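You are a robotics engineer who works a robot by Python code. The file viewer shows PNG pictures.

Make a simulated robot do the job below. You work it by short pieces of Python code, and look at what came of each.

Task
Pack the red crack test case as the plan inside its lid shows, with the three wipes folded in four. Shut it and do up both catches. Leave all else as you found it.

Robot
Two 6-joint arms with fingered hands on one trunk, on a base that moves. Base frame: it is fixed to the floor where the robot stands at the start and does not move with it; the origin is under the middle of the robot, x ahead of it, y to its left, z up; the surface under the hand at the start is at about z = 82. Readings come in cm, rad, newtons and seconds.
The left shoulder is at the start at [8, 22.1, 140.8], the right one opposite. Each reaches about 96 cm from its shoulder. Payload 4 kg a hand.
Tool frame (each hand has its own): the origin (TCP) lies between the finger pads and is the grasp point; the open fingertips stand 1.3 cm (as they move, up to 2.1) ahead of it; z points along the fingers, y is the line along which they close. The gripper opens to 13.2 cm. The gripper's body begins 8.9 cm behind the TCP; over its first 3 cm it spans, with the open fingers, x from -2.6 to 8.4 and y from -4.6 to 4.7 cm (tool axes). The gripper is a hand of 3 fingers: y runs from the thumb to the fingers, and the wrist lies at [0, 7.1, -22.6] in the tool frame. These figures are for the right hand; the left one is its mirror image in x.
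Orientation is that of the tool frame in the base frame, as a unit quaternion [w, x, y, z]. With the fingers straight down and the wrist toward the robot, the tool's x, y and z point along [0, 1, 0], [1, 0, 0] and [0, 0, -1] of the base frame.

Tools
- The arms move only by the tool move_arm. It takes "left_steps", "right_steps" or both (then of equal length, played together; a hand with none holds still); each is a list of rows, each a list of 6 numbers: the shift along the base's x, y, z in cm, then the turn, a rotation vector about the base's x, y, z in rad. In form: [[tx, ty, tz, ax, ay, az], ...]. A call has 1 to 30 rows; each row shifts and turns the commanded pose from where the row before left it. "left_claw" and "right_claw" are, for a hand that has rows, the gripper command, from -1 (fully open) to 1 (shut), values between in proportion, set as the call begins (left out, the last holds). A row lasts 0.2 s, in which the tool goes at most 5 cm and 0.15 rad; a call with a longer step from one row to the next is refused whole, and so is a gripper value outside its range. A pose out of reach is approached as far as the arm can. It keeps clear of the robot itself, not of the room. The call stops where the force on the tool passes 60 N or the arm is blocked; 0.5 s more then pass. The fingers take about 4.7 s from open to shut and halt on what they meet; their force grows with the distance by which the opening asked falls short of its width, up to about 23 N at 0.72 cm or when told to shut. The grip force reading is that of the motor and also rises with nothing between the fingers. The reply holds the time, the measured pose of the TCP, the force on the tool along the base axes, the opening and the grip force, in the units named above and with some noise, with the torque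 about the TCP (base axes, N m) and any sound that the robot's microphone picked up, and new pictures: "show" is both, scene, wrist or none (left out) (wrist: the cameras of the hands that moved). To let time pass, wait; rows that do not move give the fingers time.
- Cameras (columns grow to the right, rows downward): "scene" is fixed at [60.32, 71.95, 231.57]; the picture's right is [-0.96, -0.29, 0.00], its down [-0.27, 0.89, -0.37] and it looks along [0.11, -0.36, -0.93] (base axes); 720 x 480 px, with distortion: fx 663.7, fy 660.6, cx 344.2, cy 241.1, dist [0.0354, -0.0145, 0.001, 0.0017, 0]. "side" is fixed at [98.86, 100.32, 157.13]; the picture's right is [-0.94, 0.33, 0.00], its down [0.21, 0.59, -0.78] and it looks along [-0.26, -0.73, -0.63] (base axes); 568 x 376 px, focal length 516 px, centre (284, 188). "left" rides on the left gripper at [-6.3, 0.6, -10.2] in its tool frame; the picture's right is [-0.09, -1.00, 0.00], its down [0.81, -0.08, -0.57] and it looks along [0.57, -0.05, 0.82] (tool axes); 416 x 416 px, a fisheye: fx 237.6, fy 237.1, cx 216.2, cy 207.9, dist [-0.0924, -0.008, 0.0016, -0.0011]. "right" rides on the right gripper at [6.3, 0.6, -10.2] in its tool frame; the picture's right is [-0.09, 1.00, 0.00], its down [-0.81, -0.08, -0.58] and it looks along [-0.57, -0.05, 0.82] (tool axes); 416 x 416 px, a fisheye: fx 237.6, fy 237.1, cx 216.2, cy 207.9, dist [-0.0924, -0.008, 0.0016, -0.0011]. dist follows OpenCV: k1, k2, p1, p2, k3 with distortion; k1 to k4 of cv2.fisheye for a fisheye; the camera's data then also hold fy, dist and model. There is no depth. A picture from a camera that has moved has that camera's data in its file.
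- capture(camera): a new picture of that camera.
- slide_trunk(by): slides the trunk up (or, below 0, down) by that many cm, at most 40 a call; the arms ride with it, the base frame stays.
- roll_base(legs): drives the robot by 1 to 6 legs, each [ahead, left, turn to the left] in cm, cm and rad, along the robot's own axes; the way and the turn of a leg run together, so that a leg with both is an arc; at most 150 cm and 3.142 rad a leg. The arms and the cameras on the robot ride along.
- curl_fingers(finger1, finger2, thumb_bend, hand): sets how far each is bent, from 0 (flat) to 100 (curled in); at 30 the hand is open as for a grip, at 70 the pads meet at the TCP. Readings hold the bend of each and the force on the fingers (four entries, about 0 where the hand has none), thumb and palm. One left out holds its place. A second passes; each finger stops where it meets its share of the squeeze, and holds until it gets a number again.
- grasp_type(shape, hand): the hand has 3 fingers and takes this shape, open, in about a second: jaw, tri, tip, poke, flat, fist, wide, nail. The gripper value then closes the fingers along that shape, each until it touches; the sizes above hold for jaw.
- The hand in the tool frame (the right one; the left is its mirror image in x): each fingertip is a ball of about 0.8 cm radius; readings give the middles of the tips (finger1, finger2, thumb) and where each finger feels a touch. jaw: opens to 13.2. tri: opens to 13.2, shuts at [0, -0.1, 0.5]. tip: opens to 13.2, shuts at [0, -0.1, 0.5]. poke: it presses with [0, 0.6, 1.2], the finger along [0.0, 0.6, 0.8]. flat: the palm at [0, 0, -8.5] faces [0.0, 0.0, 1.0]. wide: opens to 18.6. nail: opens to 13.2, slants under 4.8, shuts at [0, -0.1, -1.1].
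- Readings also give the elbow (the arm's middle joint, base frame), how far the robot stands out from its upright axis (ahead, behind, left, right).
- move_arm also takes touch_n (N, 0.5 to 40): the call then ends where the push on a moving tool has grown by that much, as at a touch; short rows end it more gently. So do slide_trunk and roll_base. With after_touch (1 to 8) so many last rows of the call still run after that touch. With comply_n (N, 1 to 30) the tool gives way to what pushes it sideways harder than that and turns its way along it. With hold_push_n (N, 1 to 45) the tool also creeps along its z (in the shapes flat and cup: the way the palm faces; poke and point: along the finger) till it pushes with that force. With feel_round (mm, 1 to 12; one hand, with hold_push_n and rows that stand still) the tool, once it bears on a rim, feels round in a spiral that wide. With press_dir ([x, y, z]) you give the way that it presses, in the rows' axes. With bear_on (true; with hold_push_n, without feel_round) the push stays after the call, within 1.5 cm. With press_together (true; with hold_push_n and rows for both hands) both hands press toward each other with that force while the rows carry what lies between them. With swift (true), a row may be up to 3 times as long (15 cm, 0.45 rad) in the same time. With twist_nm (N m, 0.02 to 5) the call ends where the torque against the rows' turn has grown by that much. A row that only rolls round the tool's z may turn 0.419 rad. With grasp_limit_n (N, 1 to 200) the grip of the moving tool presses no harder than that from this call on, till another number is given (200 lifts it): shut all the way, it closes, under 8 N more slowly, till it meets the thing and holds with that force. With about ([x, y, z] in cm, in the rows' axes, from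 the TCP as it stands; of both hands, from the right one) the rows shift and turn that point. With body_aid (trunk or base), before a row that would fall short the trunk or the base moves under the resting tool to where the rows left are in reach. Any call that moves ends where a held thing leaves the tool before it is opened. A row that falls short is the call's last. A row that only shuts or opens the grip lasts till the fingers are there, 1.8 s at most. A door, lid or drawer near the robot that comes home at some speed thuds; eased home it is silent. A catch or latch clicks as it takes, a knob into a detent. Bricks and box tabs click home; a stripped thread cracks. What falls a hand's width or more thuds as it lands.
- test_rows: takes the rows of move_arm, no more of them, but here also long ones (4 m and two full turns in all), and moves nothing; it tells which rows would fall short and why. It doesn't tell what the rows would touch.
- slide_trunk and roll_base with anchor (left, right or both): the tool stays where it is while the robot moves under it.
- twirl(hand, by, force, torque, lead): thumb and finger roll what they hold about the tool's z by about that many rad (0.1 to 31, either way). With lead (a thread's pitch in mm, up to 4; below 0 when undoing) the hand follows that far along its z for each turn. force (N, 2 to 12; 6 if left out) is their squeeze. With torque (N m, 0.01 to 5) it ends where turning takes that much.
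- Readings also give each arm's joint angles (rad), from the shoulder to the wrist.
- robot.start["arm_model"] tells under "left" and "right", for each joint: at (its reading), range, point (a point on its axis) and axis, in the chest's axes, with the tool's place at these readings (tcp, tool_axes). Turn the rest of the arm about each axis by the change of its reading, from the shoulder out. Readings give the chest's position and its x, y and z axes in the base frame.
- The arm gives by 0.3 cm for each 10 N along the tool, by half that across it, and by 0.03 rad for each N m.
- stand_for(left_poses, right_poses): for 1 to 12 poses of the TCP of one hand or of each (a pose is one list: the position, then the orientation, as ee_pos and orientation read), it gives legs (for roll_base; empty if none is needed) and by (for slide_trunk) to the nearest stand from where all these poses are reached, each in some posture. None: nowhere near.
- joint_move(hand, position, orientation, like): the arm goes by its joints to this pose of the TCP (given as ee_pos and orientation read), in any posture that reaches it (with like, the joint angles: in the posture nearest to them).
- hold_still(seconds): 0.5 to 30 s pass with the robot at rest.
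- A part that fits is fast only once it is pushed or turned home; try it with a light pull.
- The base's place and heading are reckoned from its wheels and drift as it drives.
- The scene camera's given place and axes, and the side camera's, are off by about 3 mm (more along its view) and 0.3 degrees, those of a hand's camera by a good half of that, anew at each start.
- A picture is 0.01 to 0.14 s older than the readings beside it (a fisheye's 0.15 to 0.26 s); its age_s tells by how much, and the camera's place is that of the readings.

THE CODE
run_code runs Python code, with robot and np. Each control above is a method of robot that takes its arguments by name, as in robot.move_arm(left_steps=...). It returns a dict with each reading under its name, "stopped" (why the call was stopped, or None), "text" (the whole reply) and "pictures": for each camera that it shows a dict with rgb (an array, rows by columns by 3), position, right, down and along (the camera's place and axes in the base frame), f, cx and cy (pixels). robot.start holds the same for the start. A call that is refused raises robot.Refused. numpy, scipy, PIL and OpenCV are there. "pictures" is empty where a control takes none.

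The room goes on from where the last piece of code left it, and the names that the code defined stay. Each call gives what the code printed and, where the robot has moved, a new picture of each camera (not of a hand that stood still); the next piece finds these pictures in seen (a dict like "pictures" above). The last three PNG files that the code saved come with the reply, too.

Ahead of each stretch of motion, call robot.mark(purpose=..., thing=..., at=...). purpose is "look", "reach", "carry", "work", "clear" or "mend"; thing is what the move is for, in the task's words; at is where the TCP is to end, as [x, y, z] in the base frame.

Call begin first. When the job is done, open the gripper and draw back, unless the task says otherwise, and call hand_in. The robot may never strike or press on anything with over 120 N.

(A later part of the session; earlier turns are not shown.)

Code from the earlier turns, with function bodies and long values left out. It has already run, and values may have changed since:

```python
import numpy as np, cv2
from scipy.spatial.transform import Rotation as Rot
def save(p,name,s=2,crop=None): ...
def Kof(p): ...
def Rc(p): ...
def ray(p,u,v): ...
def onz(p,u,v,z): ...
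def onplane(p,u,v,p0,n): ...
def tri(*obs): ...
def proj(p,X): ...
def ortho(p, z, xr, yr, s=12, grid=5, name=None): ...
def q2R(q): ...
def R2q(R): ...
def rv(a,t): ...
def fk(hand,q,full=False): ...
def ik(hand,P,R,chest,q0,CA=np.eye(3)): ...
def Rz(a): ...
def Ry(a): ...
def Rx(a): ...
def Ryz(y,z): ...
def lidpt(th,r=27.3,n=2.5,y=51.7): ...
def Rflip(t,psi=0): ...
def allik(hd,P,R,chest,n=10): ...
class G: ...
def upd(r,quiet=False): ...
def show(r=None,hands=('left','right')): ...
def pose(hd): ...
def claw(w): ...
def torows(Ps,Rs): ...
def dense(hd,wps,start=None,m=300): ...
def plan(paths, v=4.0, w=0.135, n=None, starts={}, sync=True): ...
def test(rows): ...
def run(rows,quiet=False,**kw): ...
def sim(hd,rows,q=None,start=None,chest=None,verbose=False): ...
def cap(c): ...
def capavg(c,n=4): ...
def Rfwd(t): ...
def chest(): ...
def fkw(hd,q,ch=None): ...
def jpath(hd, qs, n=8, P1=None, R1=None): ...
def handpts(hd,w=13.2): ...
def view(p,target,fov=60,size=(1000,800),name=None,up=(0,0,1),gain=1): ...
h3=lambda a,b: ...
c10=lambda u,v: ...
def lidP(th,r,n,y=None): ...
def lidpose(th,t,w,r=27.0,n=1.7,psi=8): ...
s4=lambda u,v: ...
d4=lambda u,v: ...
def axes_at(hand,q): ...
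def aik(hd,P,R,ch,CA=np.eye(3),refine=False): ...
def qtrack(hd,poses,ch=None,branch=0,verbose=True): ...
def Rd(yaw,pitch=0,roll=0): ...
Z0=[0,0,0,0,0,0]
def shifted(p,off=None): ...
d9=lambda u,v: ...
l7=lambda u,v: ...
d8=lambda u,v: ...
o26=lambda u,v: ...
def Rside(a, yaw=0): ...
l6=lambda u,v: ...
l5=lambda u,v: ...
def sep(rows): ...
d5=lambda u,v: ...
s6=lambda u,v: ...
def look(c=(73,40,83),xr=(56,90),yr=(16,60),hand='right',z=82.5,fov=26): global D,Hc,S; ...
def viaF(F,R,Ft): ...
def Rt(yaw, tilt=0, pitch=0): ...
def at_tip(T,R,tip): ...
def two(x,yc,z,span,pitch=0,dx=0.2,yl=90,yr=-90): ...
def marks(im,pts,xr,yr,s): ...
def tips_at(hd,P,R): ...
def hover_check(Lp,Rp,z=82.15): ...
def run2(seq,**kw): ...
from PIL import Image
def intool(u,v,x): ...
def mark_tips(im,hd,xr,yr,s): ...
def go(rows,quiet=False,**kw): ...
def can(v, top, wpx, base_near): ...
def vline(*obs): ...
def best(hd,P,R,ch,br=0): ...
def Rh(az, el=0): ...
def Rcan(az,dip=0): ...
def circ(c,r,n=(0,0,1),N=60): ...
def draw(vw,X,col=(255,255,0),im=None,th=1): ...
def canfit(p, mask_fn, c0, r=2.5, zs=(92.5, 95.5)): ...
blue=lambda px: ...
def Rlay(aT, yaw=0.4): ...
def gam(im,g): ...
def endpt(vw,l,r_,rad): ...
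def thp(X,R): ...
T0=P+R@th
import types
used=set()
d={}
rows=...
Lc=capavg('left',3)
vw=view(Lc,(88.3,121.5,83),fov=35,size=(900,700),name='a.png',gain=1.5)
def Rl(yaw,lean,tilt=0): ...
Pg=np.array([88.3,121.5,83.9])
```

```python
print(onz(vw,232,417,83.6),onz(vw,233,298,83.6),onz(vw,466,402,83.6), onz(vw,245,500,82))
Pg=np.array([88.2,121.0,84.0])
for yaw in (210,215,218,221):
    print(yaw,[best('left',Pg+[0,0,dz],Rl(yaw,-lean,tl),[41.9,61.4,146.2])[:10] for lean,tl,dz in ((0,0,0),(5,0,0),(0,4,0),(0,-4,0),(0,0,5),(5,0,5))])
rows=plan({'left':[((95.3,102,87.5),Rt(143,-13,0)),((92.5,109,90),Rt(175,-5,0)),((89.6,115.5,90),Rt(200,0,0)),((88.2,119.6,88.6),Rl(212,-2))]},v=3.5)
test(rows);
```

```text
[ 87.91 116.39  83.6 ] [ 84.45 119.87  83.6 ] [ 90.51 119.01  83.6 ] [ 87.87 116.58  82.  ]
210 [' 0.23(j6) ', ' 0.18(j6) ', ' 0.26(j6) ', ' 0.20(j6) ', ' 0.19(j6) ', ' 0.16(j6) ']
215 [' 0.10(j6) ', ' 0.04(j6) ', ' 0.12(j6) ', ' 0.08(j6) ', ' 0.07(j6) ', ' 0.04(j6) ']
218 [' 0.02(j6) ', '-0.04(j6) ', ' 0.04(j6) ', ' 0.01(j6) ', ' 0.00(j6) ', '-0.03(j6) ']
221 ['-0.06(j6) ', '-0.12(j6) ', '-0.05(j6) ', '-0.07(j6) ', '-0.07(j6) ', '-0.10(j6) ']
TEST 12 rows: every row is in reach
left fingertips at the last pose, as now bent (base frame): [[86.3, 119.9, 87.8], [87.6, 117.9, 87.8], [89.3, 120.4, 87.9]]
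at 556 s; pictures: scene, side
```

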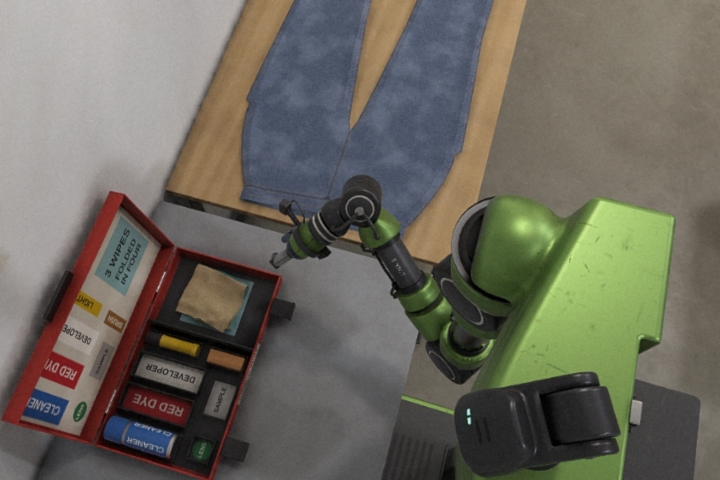

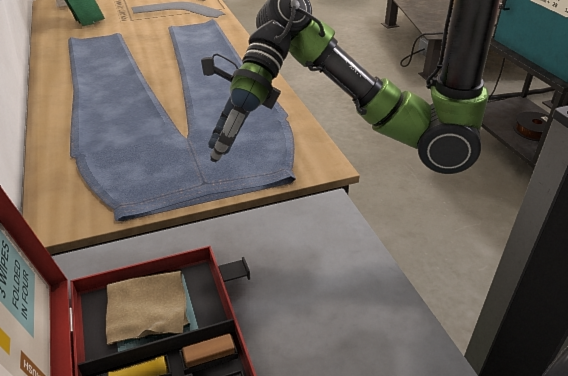

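```python
rows=plan({'left':[((95.5,102,87.5),Rt(143,-13,0)),((93,109,89.5),Rt(175,-5,0)),((90.2,115.5,89.5),Rt(200,0,0)),((88.7,119.8,87.8),Rl(213,0))]},v=3.0)
robot.mark(purpose='mend',thing='sample',at=[88.7,119.8,87.8])
go(rows,left_claw=claw(9.6))
Lc=capavg('left',3)
xr,yr=(80,98),(112,131)
im=ortho(Lc,83.6,xr,yr,45,1,'b.png');
```

```text
TEST 12 rows: every row is in reach
left fingertips at the last pose, as now bent (base frame): [[86.8, 120.0, 87.0], [88.1, 118.0, 87.0], [89.8, 120.6, 87.1]]
t 558.6 stopped None base [41.81, 61.56, -0.002] chest [41.92, 61.44, 146.19]
  left [88.66, 119.91, 87.53] y [-0.84 -0.54  0.  ] z [-0. -0. -1.] F [0.2, 0.9, -0.5] w 9.52 gf 0.0 ff [0.1, 0.0, 0.1, 0.0, 0.0, 0.0] q [ 0.78  0.22  0.    1.45  0.16 -1.    2.89]
  right [85.9, 31.17, 108.56] y [-0.35 -0.92 -0.2 ] z [ 0.5   0.   -0.87] F [1.0, 1.0, -0.2] w 2.39 gf 0.0 ff [0.1, 0.0, 0.0, 0.0, 0.0, 0.1] q [ 0.58 -0.17  0.    2.4  -2.14  1.76 -1.46]
at 559 s; pictures: scene, left, side, b.png
```

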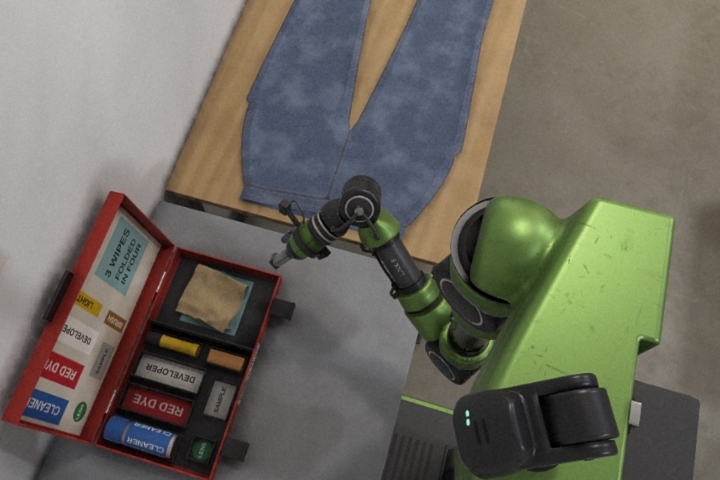

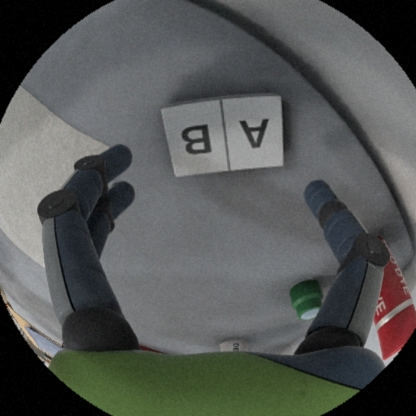

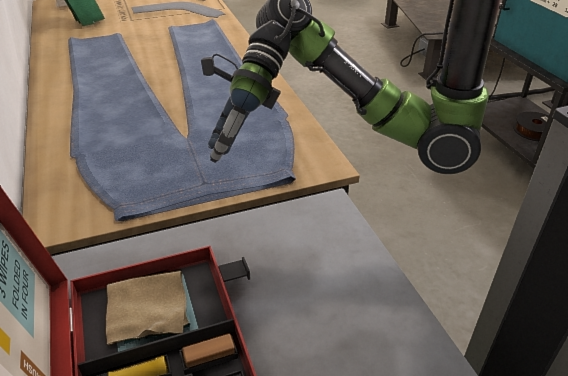

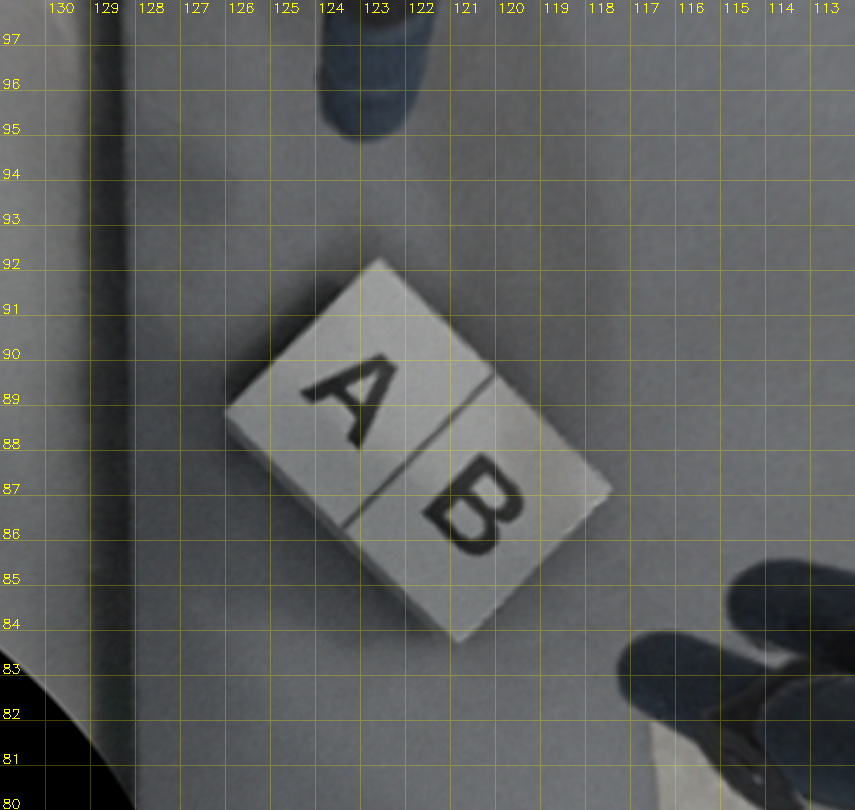

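```python
Rg=Rl(213.5,-6); print((Rg@[0,0,-10]).round(2), best('left',np.array([88.35,121.35,84.05]),Rg,chest()[0]))
rows=plan({'left':[((88.4,121.15,86.0),Rg),((88.35,121.35,84.05),Rg)]},v=1.2)
robot.mark(purpose='reach',thing='sample',at=[88.35,121.35,84.05])
r=go(rows,touch_n=5)
if G.last['stopped'] is None:
    r=robot.move_arm(left_steps=[Z0]*3,left_claw=claw(6.0),grasp_limit_n=12); upd(r)
    print(G.last['left_fingertips'])
```

```text
[ 0.58 -0.87  9.95]  0.08(j6) j0 0.75 j1 0.24 j3 1.31 j5 -0.85
TEST 5 rows: every row is in reach
left fingertips at the last pose, as now bent (base frame): [[83.0, 119.2, 83.6], [84.3, 117.2, 83.4], [93.0, 124.4, 83.7]]
t 560.8 stopped None base [41.81, 61.56, -0.002] chest [41.92, 61.44, 146.19]
  left [88.28, 121.24, 84.01] y [-0.83 -0.55 -0.  ] z [-0.05  0.08 -1.  ] F [0.2, 0.4, 0.3] w 9.52 gf 0.0 ff [0.1, 0.0, 0.1, 0.0, 0.0, 0.1] q [ 0.76  0.23  0.    1.33  0.05 -0.86  2.91]
  right [85.9, 31.17, 108.55] y [-0.35 -0.92 -0.2 ] z [ 0.5   0.   -0.87] F [0.7, 1.2, -0.1] w 2.39 gf 0.1 ff [0.0, 0.0, 0.1, 0.1, 0.0, 0.0] q [ 0.58 -0.17  0.    2.4  -2.14  1.76 -1.46]
t 562.1 stopped None base [41.81, 61.56, -0.002] chest [41.92, 61.44, 146.19]
  left [88.28, 121.24, 83.98] y [-0.83 -0.55 -0.  ] z [-0.05  0.08 -1.  ] F [0.4, 0.2, -0.1] w 7.04 gf 12.4 ff [6.7, 5.0, 0.1, 0.1, 11.6, 0.0] q [ 0.76  0.23  0.    1.33  0.05 -0.86  2.91]
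  right [85.9, 31.17, 108.56] y [-0.35 -0.92 -0.2 ] z [ 0.5   0.   -0.87] F [0.7, 1.1, -0.1] w 2.39 gf 0.1 ff [0.0, 0.1, 0.0, 0.0, 0.0, 0.0] q [ 0.58 -0.17  0.    2.4  -2.14  1.76 -1.46]
  > left_touch: [[-1.2, 4.08, 0.53], [1.06, 3.68, 0.52], [0.09, -3.8, 0.44]]
[[-1.25, 4.59, 0.5], [1.2, 4.23, 0.48], [-0.05, -4.36, 0.35]]
at 562 s; pictures: scene, left, side
```

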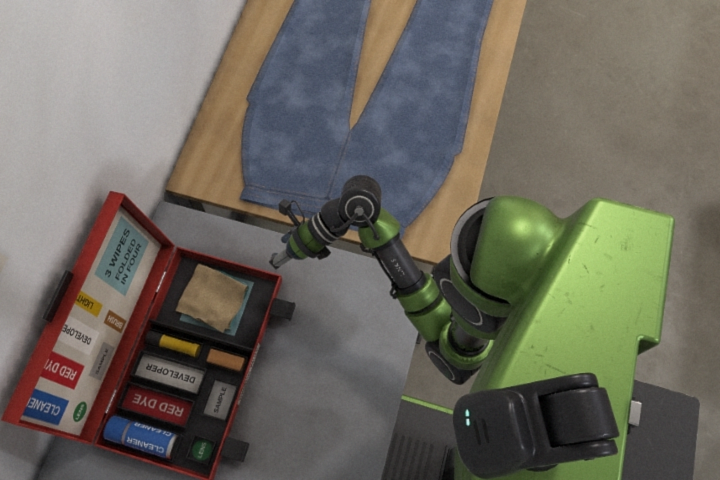

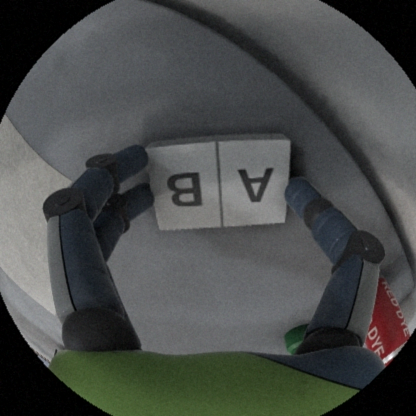

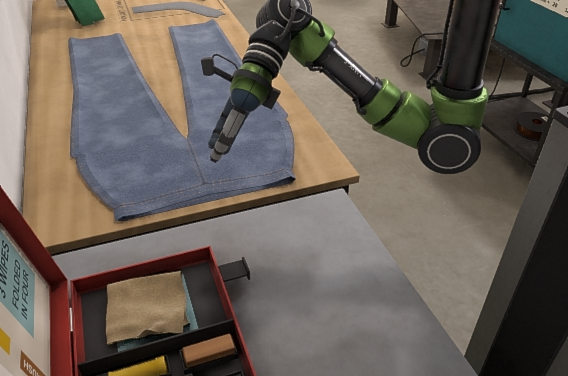

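```python
Lc=capavg('left',4); P,R=pose('left')
vw=view(Lc,P+R@[0,0,0.5],fov=70,size=(1400,900),up=-R[:,0],gain=1.6)
im=vw['rgb'].copy()
for c in G.last['left_touch']:
    uv=proj(vw,(P+R@np.array(c))[None])[0]; cv2.circle(im,tuple(np.round(uv).astype(int)),4,(255,0,0),-1)
for c in G.last['left_fingertips']:
    uv=proj(vw,(P+R@np.array(c))[None])[0]; cv2.circle(im,tuple(np.round(uv).astype(int)),4,(0,255,0),-1)
Image.fromarray(im).save('a.png')
ortho(Lc,83.15,(82,95),(115,128),60,1,'b.png');
```

```text
at 562 s; pictures: a.png, b.png
```

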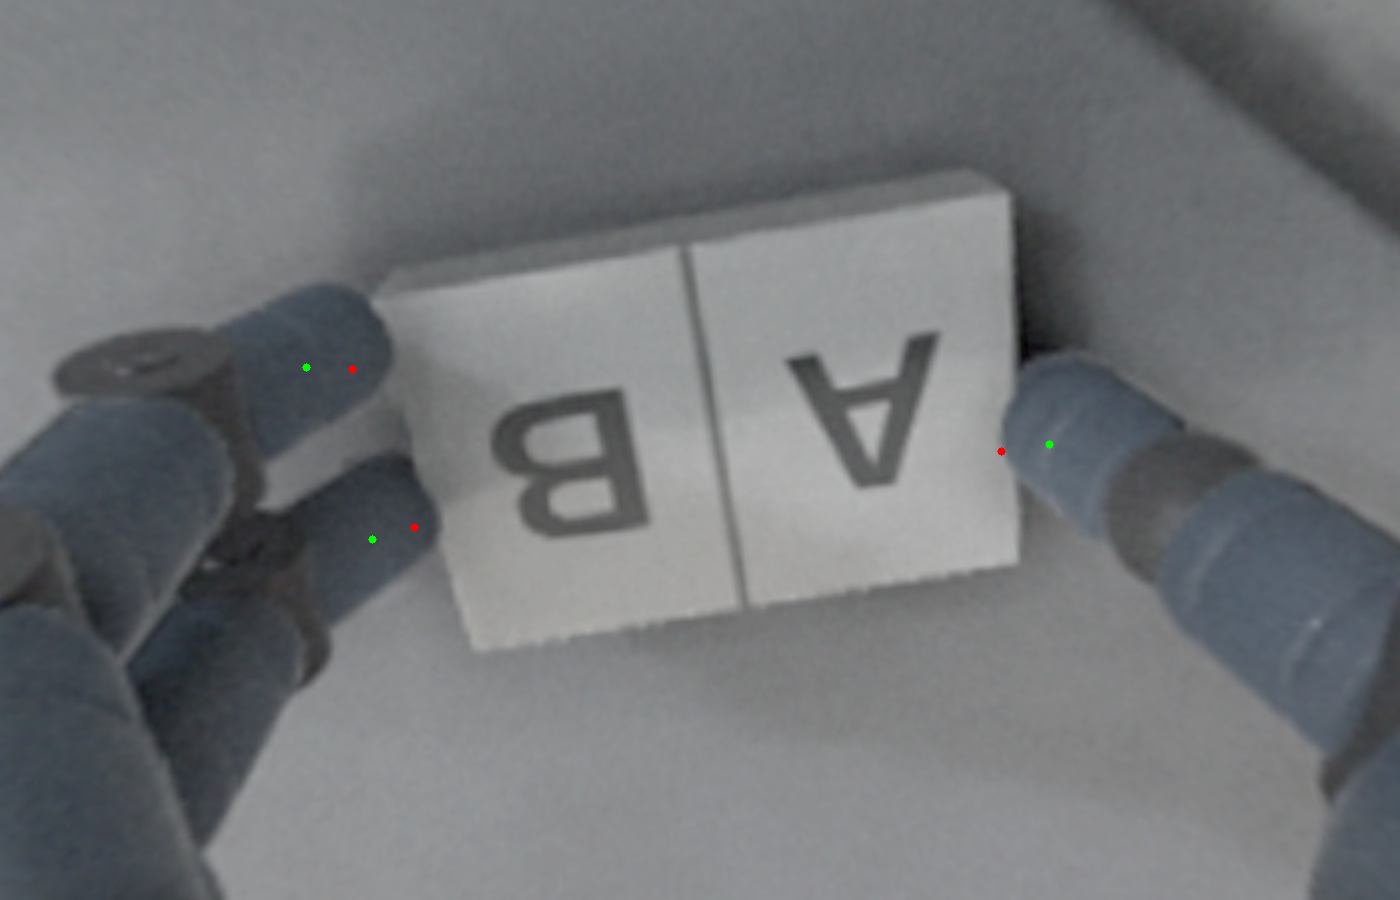

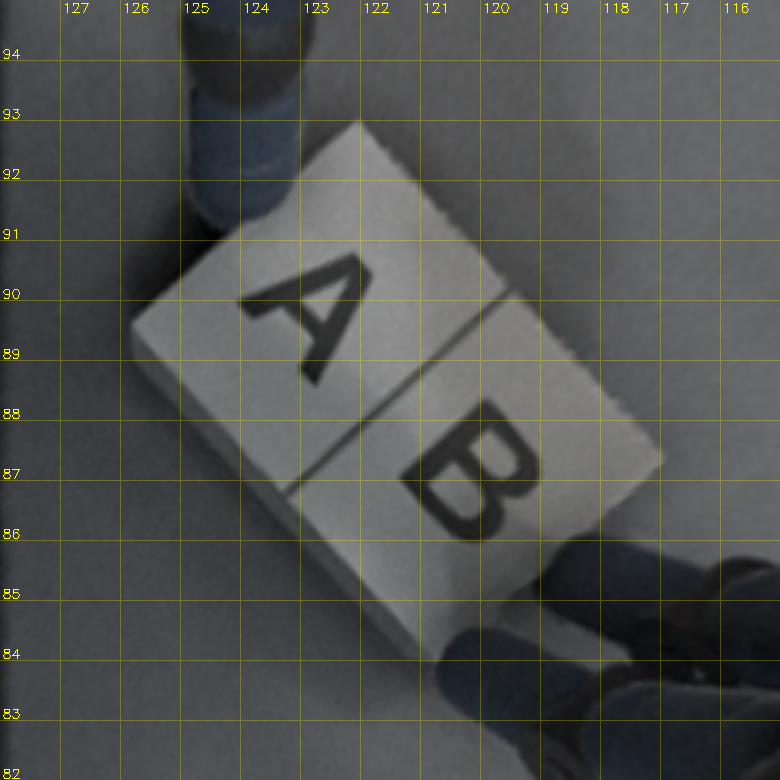

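```python
robot.mark(purpose='reach',thing='sample',at=[88.3,121.25,83.7])
r=robot.move_arm(left_steps=[[0,0,-0.16,0,0,0]]*2,grasp_limit_n=3); upd(r,True)
r=robot.move_arm(left_steps=[Z0]*2,grasp_limit_n=12); upd(r)
print(G.last['left_fingertips'])
if G.last['left_gripper_force']>8:
    rows=plan({'left':[((88.5,120.9,86),Rl(213,-6)),((89.5,117,89),Rl(200,-6)),((91.5,106,92),Rl(165,-3)),((93,90,93.5),Rl(128,0))]},v=3.5)
    robot.mark(purpose='carry',thing='sample',at=[93,90,93.5])
    test(rows)
```

```text
t 563.8 stopped None base [41.81, 61.55, -0.002] chest [41.87, 61.38, 146.19]
  left [88.33, 121.28, 83.85] y [-0.83 -0.55 -0.  ] z [-0.05  0.09 -0.99] F [-0.9, 0.2, 3.7] w 6.99 gf 12.4 ff [7.3, 5.5, 0.0, 0.0, 11.9, 0.0] q [ 0.76  0.23  0.    1.32  0.05 -0.85  2.91]
  right [85.89, 31.12, 108.55] y [-0.35 -0.92 -0.2 ] z [ 0.5   0.   -0.87] F [1.1, 1.4, -0.2] w 2.39 gf 0.2 ff [0.0, 0.0, 0.0, 0.0, 0.0, 0.1] q [ 0.58 -0.17  0.    2.4  -2.14  1.76 -1.46]
  > left_touch: [[-1.09, 4.13, 0.49], [1.09, 3.67, 0.49], [0.08, -3.86, 0.3]]
[[-1.19, 4.66, 0.49], [1.2, 4.23, 0.48], [0.07, -4.36, 0.31]]
TEST 13 rows: every row is in reach
left fingertips at the last pose, as now bent (base frame): [[91.1, 94.3, 92.9], [89.4, 92.6, 92.9], [95.7, 86.5, 93.1]]
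at 564 s; pictures: scene, side
```

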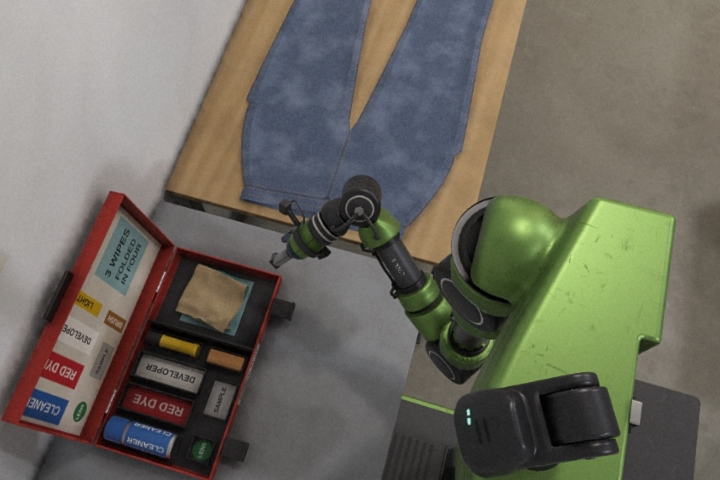

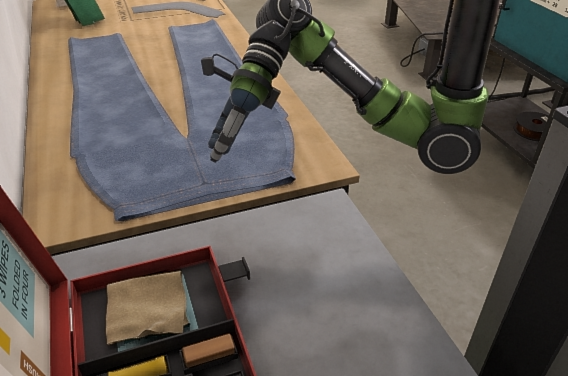

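```python
rows=plan({'left':[((88.5,120.9,85.5),Rl(213,-6)),((90,116.5,86.8),Rl(200,-6)),((92,105,88.3),Rl(165,-6)),((93,90,90.5),Rl(128,-6))]},v=3.0)
robot.mark(purpose='carry',thing='sample',at=[93,90,90.5])
go(rows)
print(G.last['left_fingertips'])
Lc=capavg('left',4); P,R=pose('left')
vw=view(Lc,P+R@[0,0,0.5],fov=70,size=(1400,900),up=-R[:,0],gain=1.3,name='a.png')
```

```text
TEST 14 rows: every row is in reach
left fingertips at the last pose, as now bent (base frame): [[91.1, 94.4, 90.0], [89.4, 92.7, 89.7], [95.7, 86.5, 90.1]]
t 567.2 stopped None base [41.81, 61.55, -0.002] chest [41.92, 61.35, 146.19]
  left [92.98, 89.93, 90.38] y [-0.62  0.79  0.  ] z [ 0.09  0.07 -0.99] F [-1.2, -0.4, -0.7] w 7.01 gf 11.9 ff [6.8, 4.9, 0.0, 0.0, 11.5, 0.0] q [ 0.28  0.01  0.    1.8   0.6  -1.43  1.95]
  right [85.9, 31.1, 108.54] y [-0.35 -0.92 -0.2 ] z [ 0.5   0.   -0.87] F [1.0, 1.0, -0.2] w 2.39 gf 0.0 ff [0.0, 0.0, 0.1, 0.0, 0.0, 0.0] q [ 0.58 -0.17  0.    2.4  -2.14  1.76 -1.46]
  > left_touch: [[-1.25, 4.02, 0.49], [1.03, 3.72, 0.6], [0.14, -3.8, 0.39]]
[[-1.19, 4.66, 0.49], [1.2, 4.23, 0.48], [-0.01, -4.36, 0.33]]
at 567 s; pictures: scene, left, side, a.png
```

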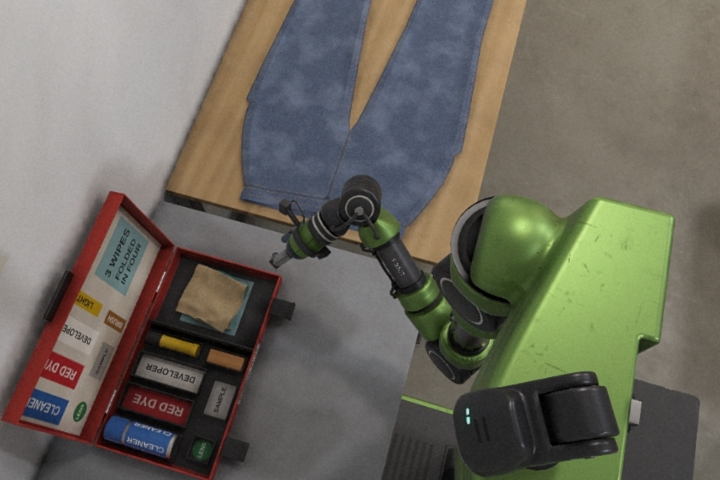

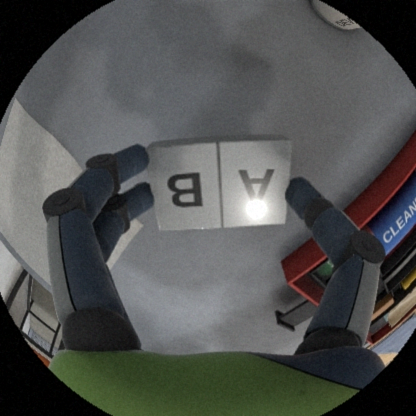

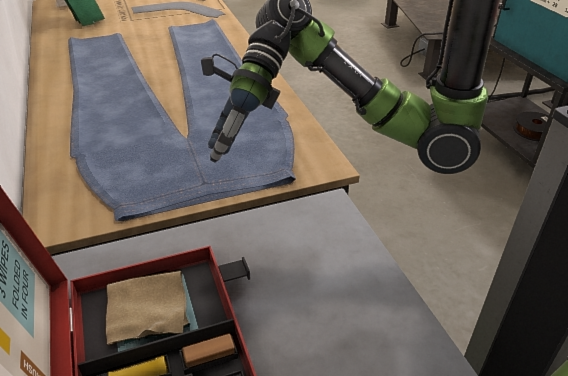

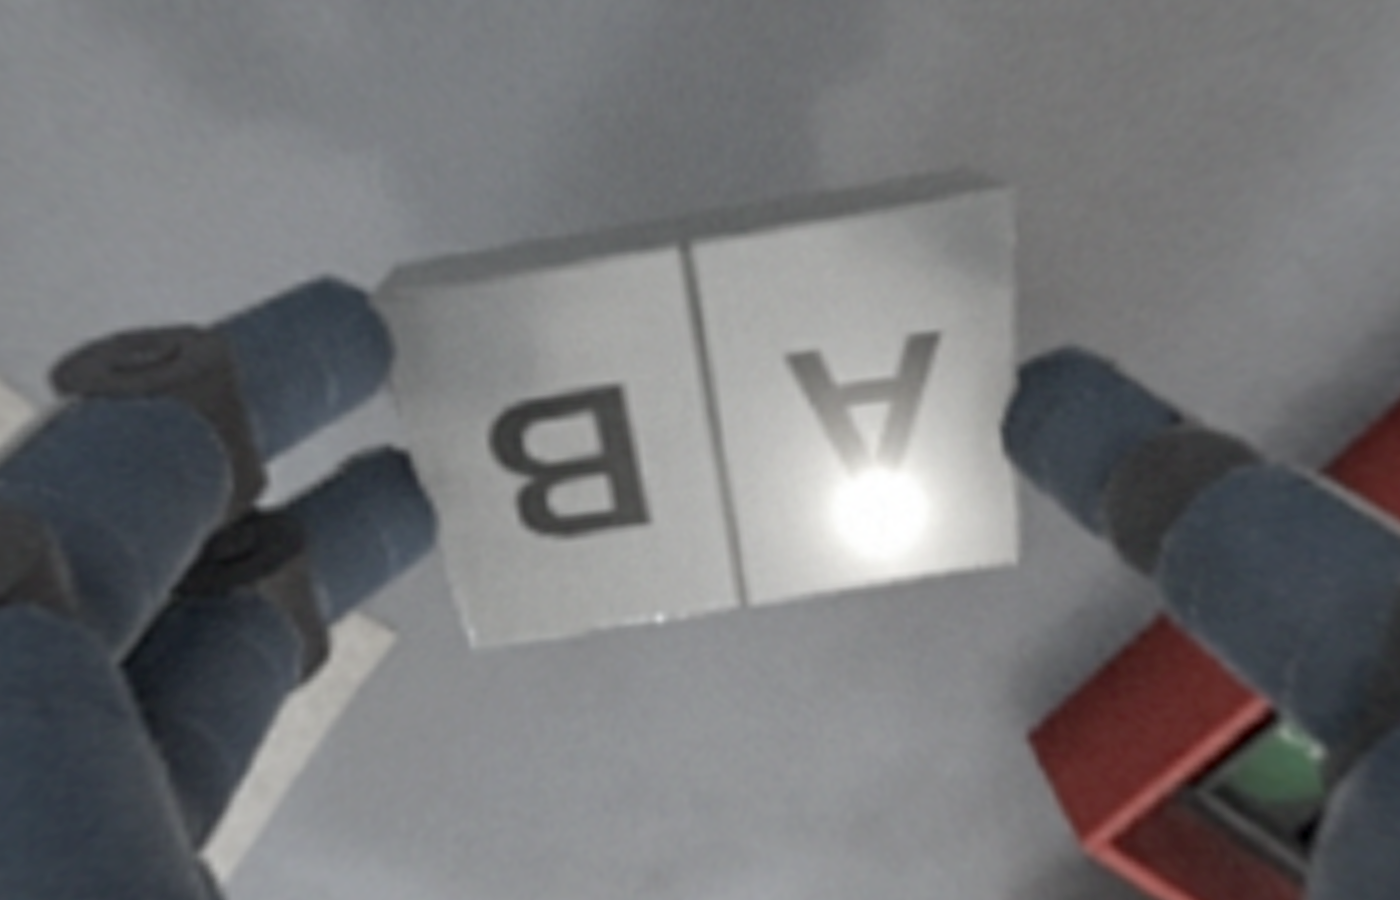

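```python
Rp=Rl(81.7,-6)
rows=plan({'left':[((93,75,90.8),Rl(100,-6)),((93.0,61.0,89.6),Rp)]},v=3.5)
robot.mark(purpose='carry',thing='sample',at=[93.0,61.0,89.6])
go(rows)
Lc=capavg('left',4); P,R=pose('left')
ortho(Lc,82.7,(88,102),(53,68),60,1,'b.png');
vw=view(Lc,P+R@[0,0,0.5]+[2,0,0],fov=75,size=(1400,1000),up=-R[:,0],gain=1.5,name='a.png')
```

```text
TEST 10 rows: every row is in reach
left fingertips at the last pose, as now bent (base frame): [[94.9, 65.4, 89.2], [92.5, 65.5, 89.0], [92.4, 56.7, 89.2]]
t 569.8 stopped None base [41.81, 61.56, -0.002] chest [41.94, 61.29, 146.19]
  left [92.98, 61.01, 89.55] y [0.14 0.99 0.  ] z [ 0.1  -0.01 -0.99] F [-1.8, -1.1, 1.2] w 7.01 gf 12.2 ff [6.7, 4.9, 0.0, 0.0, 11.5, 0.0] q [-0.35  0.17  0.    1.57  0.66 -1.5   1.77]
  right [85.89, 31.06, 108.53] y [-0.35 -0.92 -0.2 ] z [ 0.5   0.   -0.87] F [0.8, 1.1, 0.3] w 2.39 gf 0.1 ff [0.0, 0.1, 0.0, 0.1, 0.0, 0.1] q [ 0.58 -0.17  0.    2.4  -2.14  1.76 -1.46]
  > left_touch: [[-1.23, 4.03, 0.52], [1.05, 3.73, 0.52], [0.11, -3.77, 0.37]]
at 570 s; pictures: scene, left, side, b.png, a.png
```

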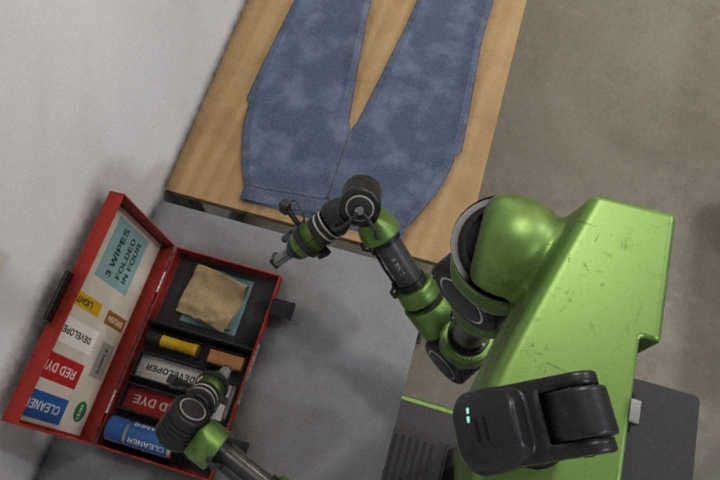

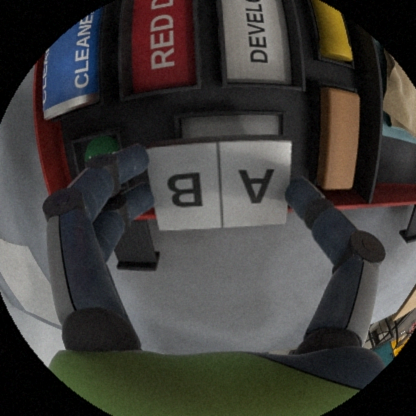

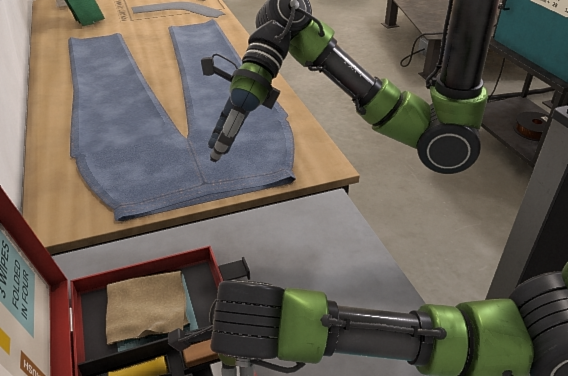

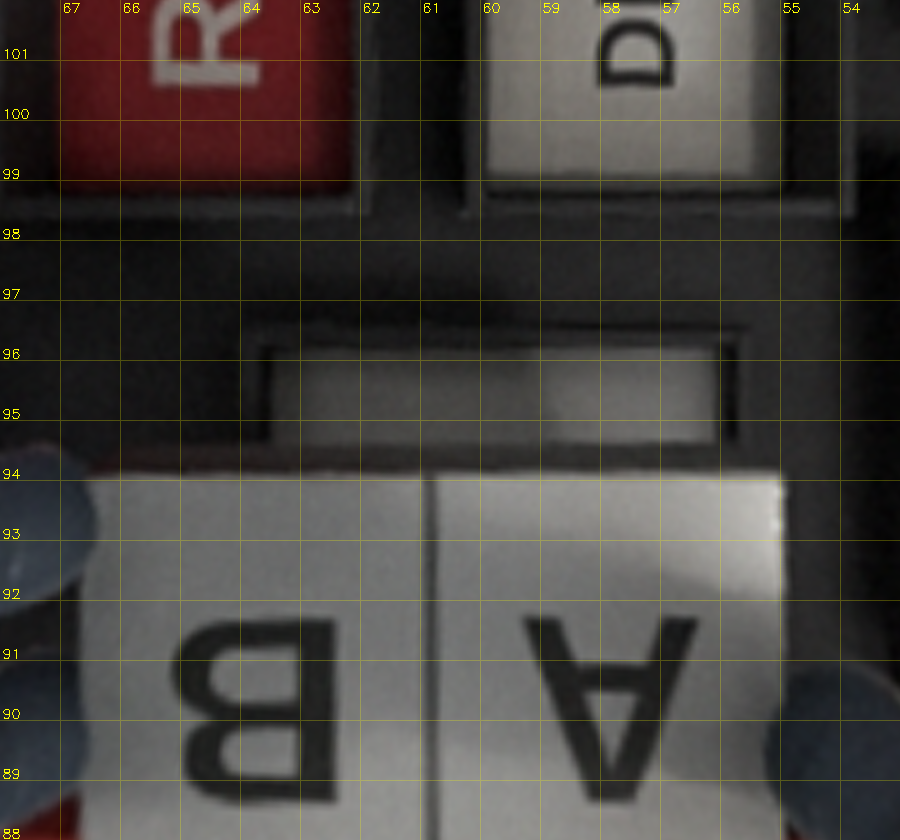

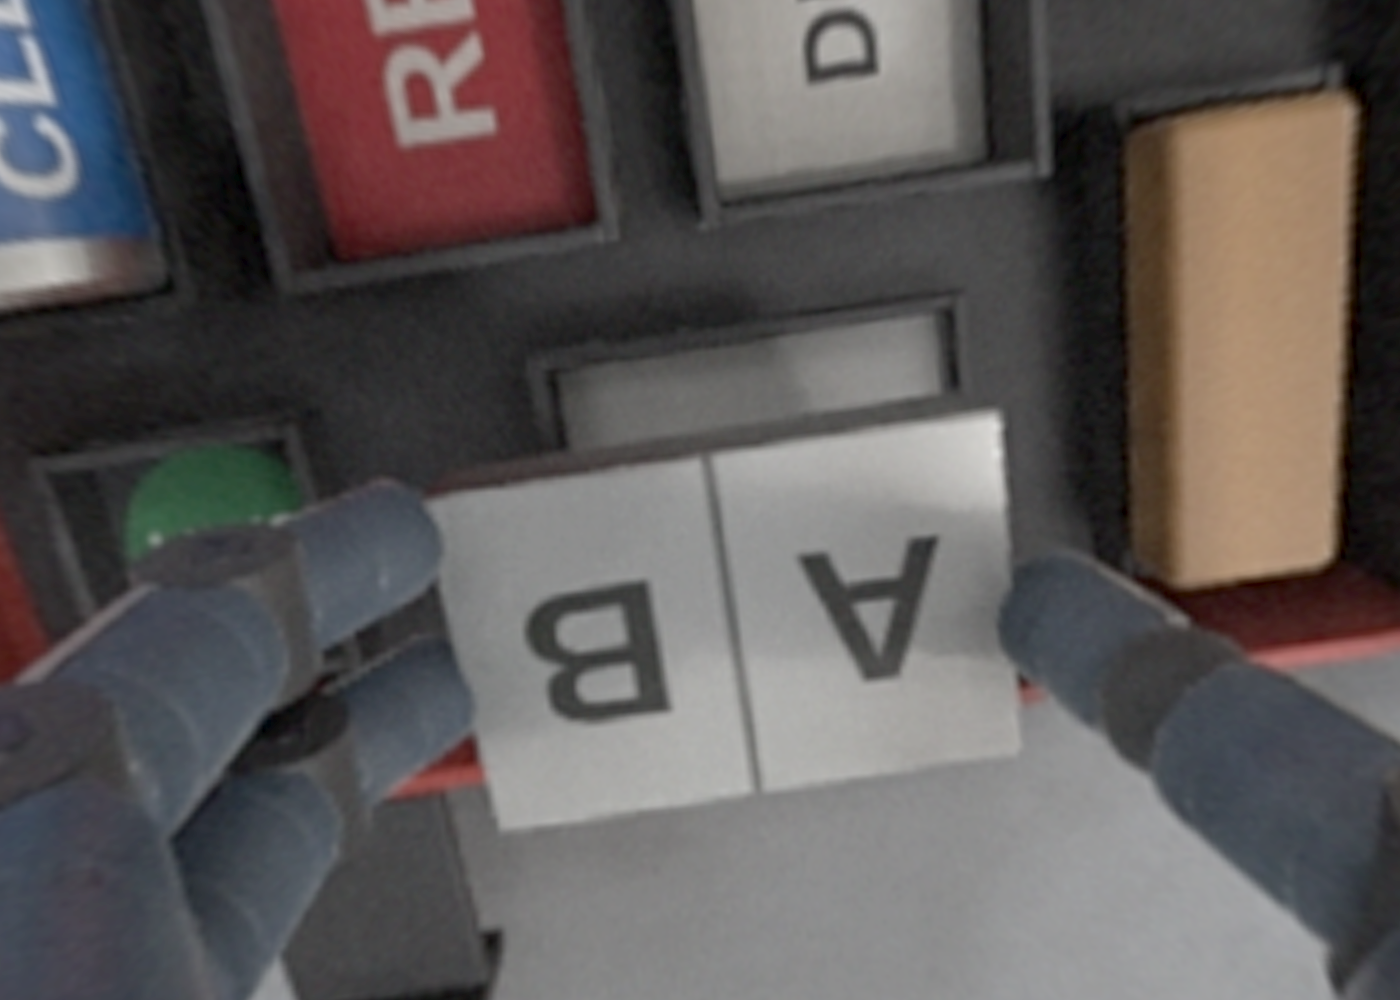

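```python
def mkpic(base,Pt,Rt_,Pn,Rn):
    # same camera, tool moved from (Pt,Rt_) to (Pn,Rn)
    q=dict(base); M=Rn@Rt_.T
    q['position']=Pn+M@(np.array(base['position'])-Pt)
    for k in ('right','down','along'): q[k]=M@np.array(base[k])
    return q
q_=np.array([0.023,-0.046,0.998,0.041]); Rn=Rot.from_quat([*q_[1:],q_[0]]).as_matrix()
old=mkpic(Lc,P,R,np.array([94.04,60.04,95.96]),Rn); old['rgb']=cv2.resize(np.array(Image.open('c.png').convert('RGB')),(416,416),interpolation=cv2.INTER_AREA)
a=ortho(old,82.4,(89,102),(53,68),50,1); b=ortho(Lc,82.4,(89,102),(53,68),50,1)
Image.fromarray(np.hstack([np.array(a),np.array(b)])).save('a.png'); print(old['position'],Lc['position'])
zt=P[2]-0.83
cs=np.array([onz(vw,*uv,zt) for uv in [(1001,408),(1020,750),(498,830),(433,497)]]); print(cs.round(2),cs.mean(0).round(2))
```

```text
[ 99.87  60.37 106.51] [ 98.29  60.85 100.38]
[[95.56 56.94 88.72]
 [90.45 56.95 88.72]
 [90.39 64.69 88.72]
 [95.52 64.48 88.72]] [92.98 60.76 88.72]
at 570 s; pictures: a.png
```

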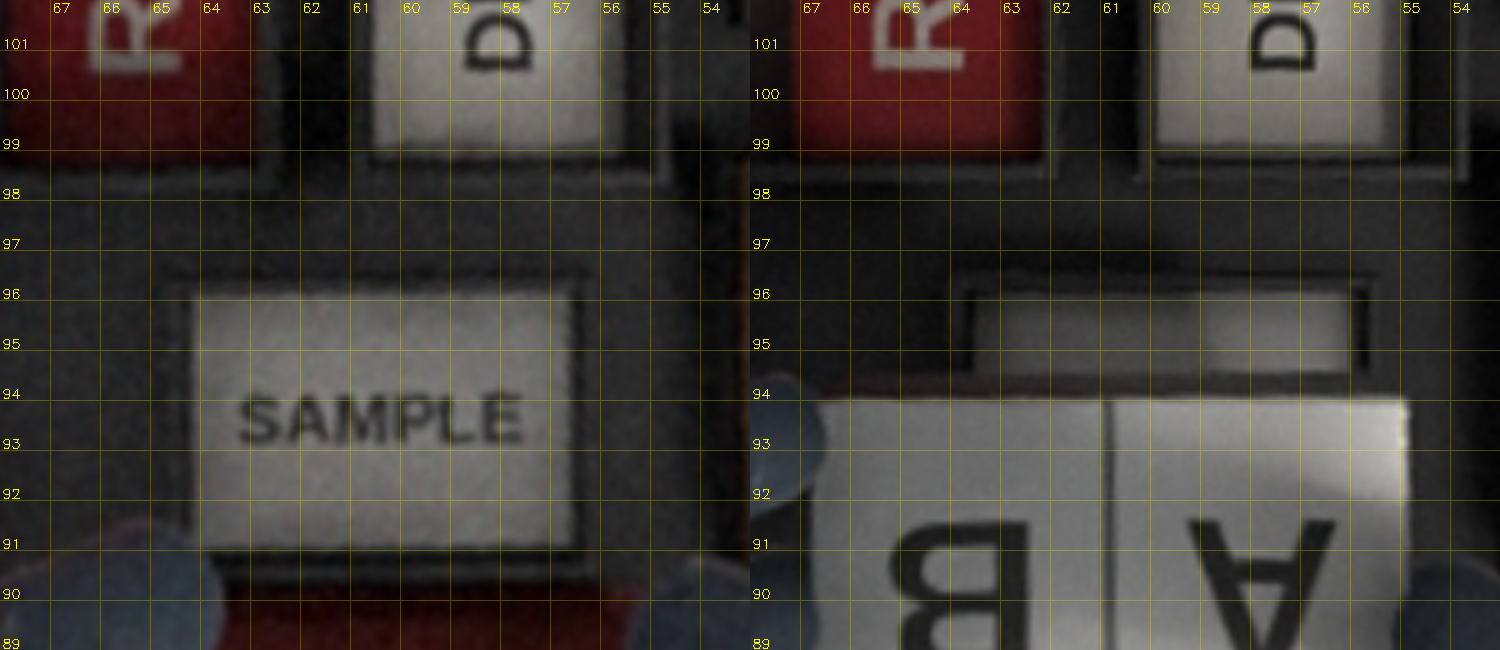

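```python
Rp=Rl(81.6,-6)
rows=plan({'left':[((93.5,60.2,88.0),Rp),((93.56,60.05,86.0),Rp)]},v=1.3)
robot.mark(purpose='carry',thing='sample',at=[93.56,60.05,84.8])
go(rows,touch_n=4)
Lc=capavg('left',4); P,R=pose('left')
a=ortho(Lc,83.1,(89,100),(54,66),60,1); b=ortho(Lc,P[2]-0.7,(89,100),(54,66),60,1)
Image.fromarray(gam(np.hstack([np.array(a),np.array(b)]))).save('a.png')
```

```text
TEST 4 rows: every row is in reach
left fingertips at the last pose, as now bent (base frame): [[95.5, 64.5, 85.6], [93.1, 64.5, 85.4], [93.0, 55.7, 85.7]]
t 571.8 stopped None base [41.81, 61.56, -0.002] chest [41.96, 61.26, 146.19]
  left [93.58, 60.0, 86.05] y [ 0.14  0.99 -0.  ] z [ 0.1  -0.02 -0.99] F [-0.1, -0.2, -1.1] w 7.01 gf 12.3 ff [6.7, 4.8, 0.0, 0.0, 11.4, 0.0] q [-0.36  0.19  0.    1.44  0.67 -1.4   1.71]
  right [85.91, 31.04, 108.51] y [-0.35 -0.92 -0.2 ] z [ 0.5   0.   -0.87] F [0.8, 1.2, -0.6] w 2.39 gf 0.1 ff [0.0, 0.1, 0.0, 0.0, 0.0, 0.0] q [ 0.58 -0.17  0.    2.4  -2.14  1.76 -1.46]
  > left_touch: [[-1.19, 3.96, 0.53], [1.15, 3.61, 0.53], [0.14, -3.85, 0.4]]
Traceback (most recent call last):
  File "code232", line 7, in <module>
    Image.fromarray(gam(np.hstack([np.array(a),np.array(b)]))).save('a.png')
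                    ~~~^^^^^^^^^^^^^^^^^^^^^^^^^^^^^^^^^^^^^^
TypeError: gam() missing 1 required positional argument: 'g'
at 572 s; pictures: scene, left, side
```

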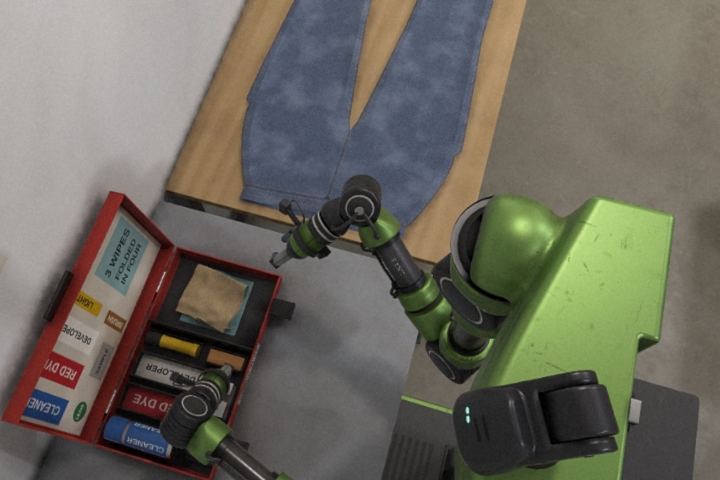

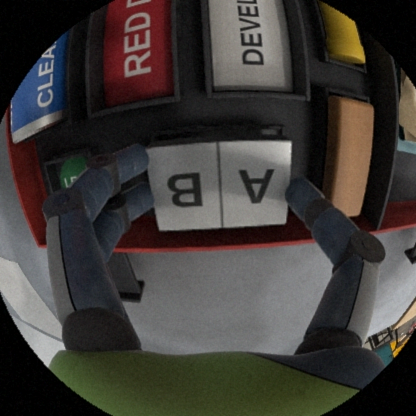

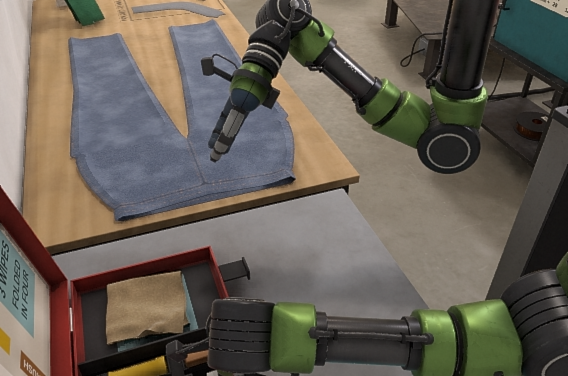

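```python
def br(a,g=0.6): return (255*(np.asarray(a)/255.)**g).clip(0,255).astype(np.uint8)
Lb=dict(Lc); Lb['rgb']=br(Lc['rgb'],0.55)
a=ortho(Lb,83.1,(89,102),(54,66),60,1); b=ortho(Lb,P[2]-0.7,(89,102),(54,66),60,1)
Image.fromarray(np.hstack([np.array(a),np.array(b)])).save('a.png'); print(Lc['position'])
```

```text
[98.89 59.9  96.88]
at 572 s; pictures: a.png
```

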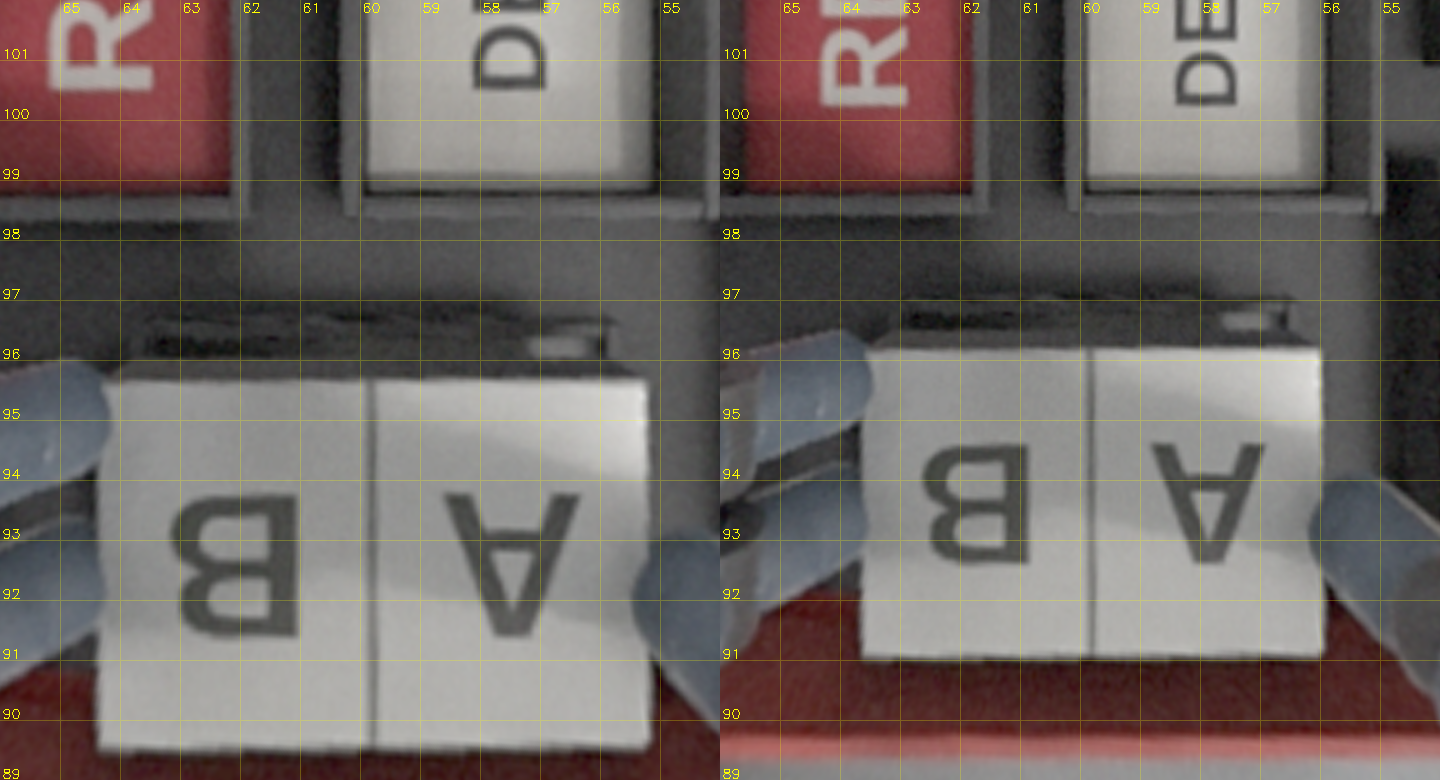

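```python
r=robot.move_arm(left_steps=[[0,-0.04,-0.3,0,0,0]]+[[0,0,-0.25,0,0,0]]*6,touch_n=3); upd(r)
Lc=capavg('left',3); P,R=pose('left')
Lb=dict(Lc); Lb['rgb']=br(Lc['rgb'],0.55)
vw=view(Lb,P+R@[0,0,0.5]+[1,0,0],fov=75,size=(1300,900),up=-R[:,0],name='a.png')
```

```text
t 573.8 stopped stopped in row 7 (left hand): the force on the tool changed by as much as was asked; the commanded pose now lies on the row's line, as far along as the tool got base [41.81, 61.55, -0.002] chest [41.96, 61.26, 146.18]
  left [93.57, 60.0, 84.88] y [ 0.14  0.99 -0.  ] z [ 0.1  -0.02 -0.99] F [0.4, 0.1, -1.4] w 7.0 gf 12.1 ff [7.2, 4.6, 0.0, 0.0, 12.0, 0.0] q [-0.36  0.2   0.    1.41  0.67 -1.38  1.69]
  right [85.93, 31.04, 108.51] y [-0.35 -0.92 -0.2 ] z [ 0.5   0.   -0.87] F [0.9, 1.2, -0.2] w 2.39 gf 0.2 ff [0.0, 0.0, 0.0, 0.0, 0.0, 0.1] q [ 0.58 -0.17  0.    2.4  -2.14  1.76 -1.46]
  > left_touch: [[-1.25, 4.0, 0.47], [1.12, 3.64, 0.44], [0.04, -3.81, 0.37]]
at 574 s; pictures: scene, left, side, a.png
```

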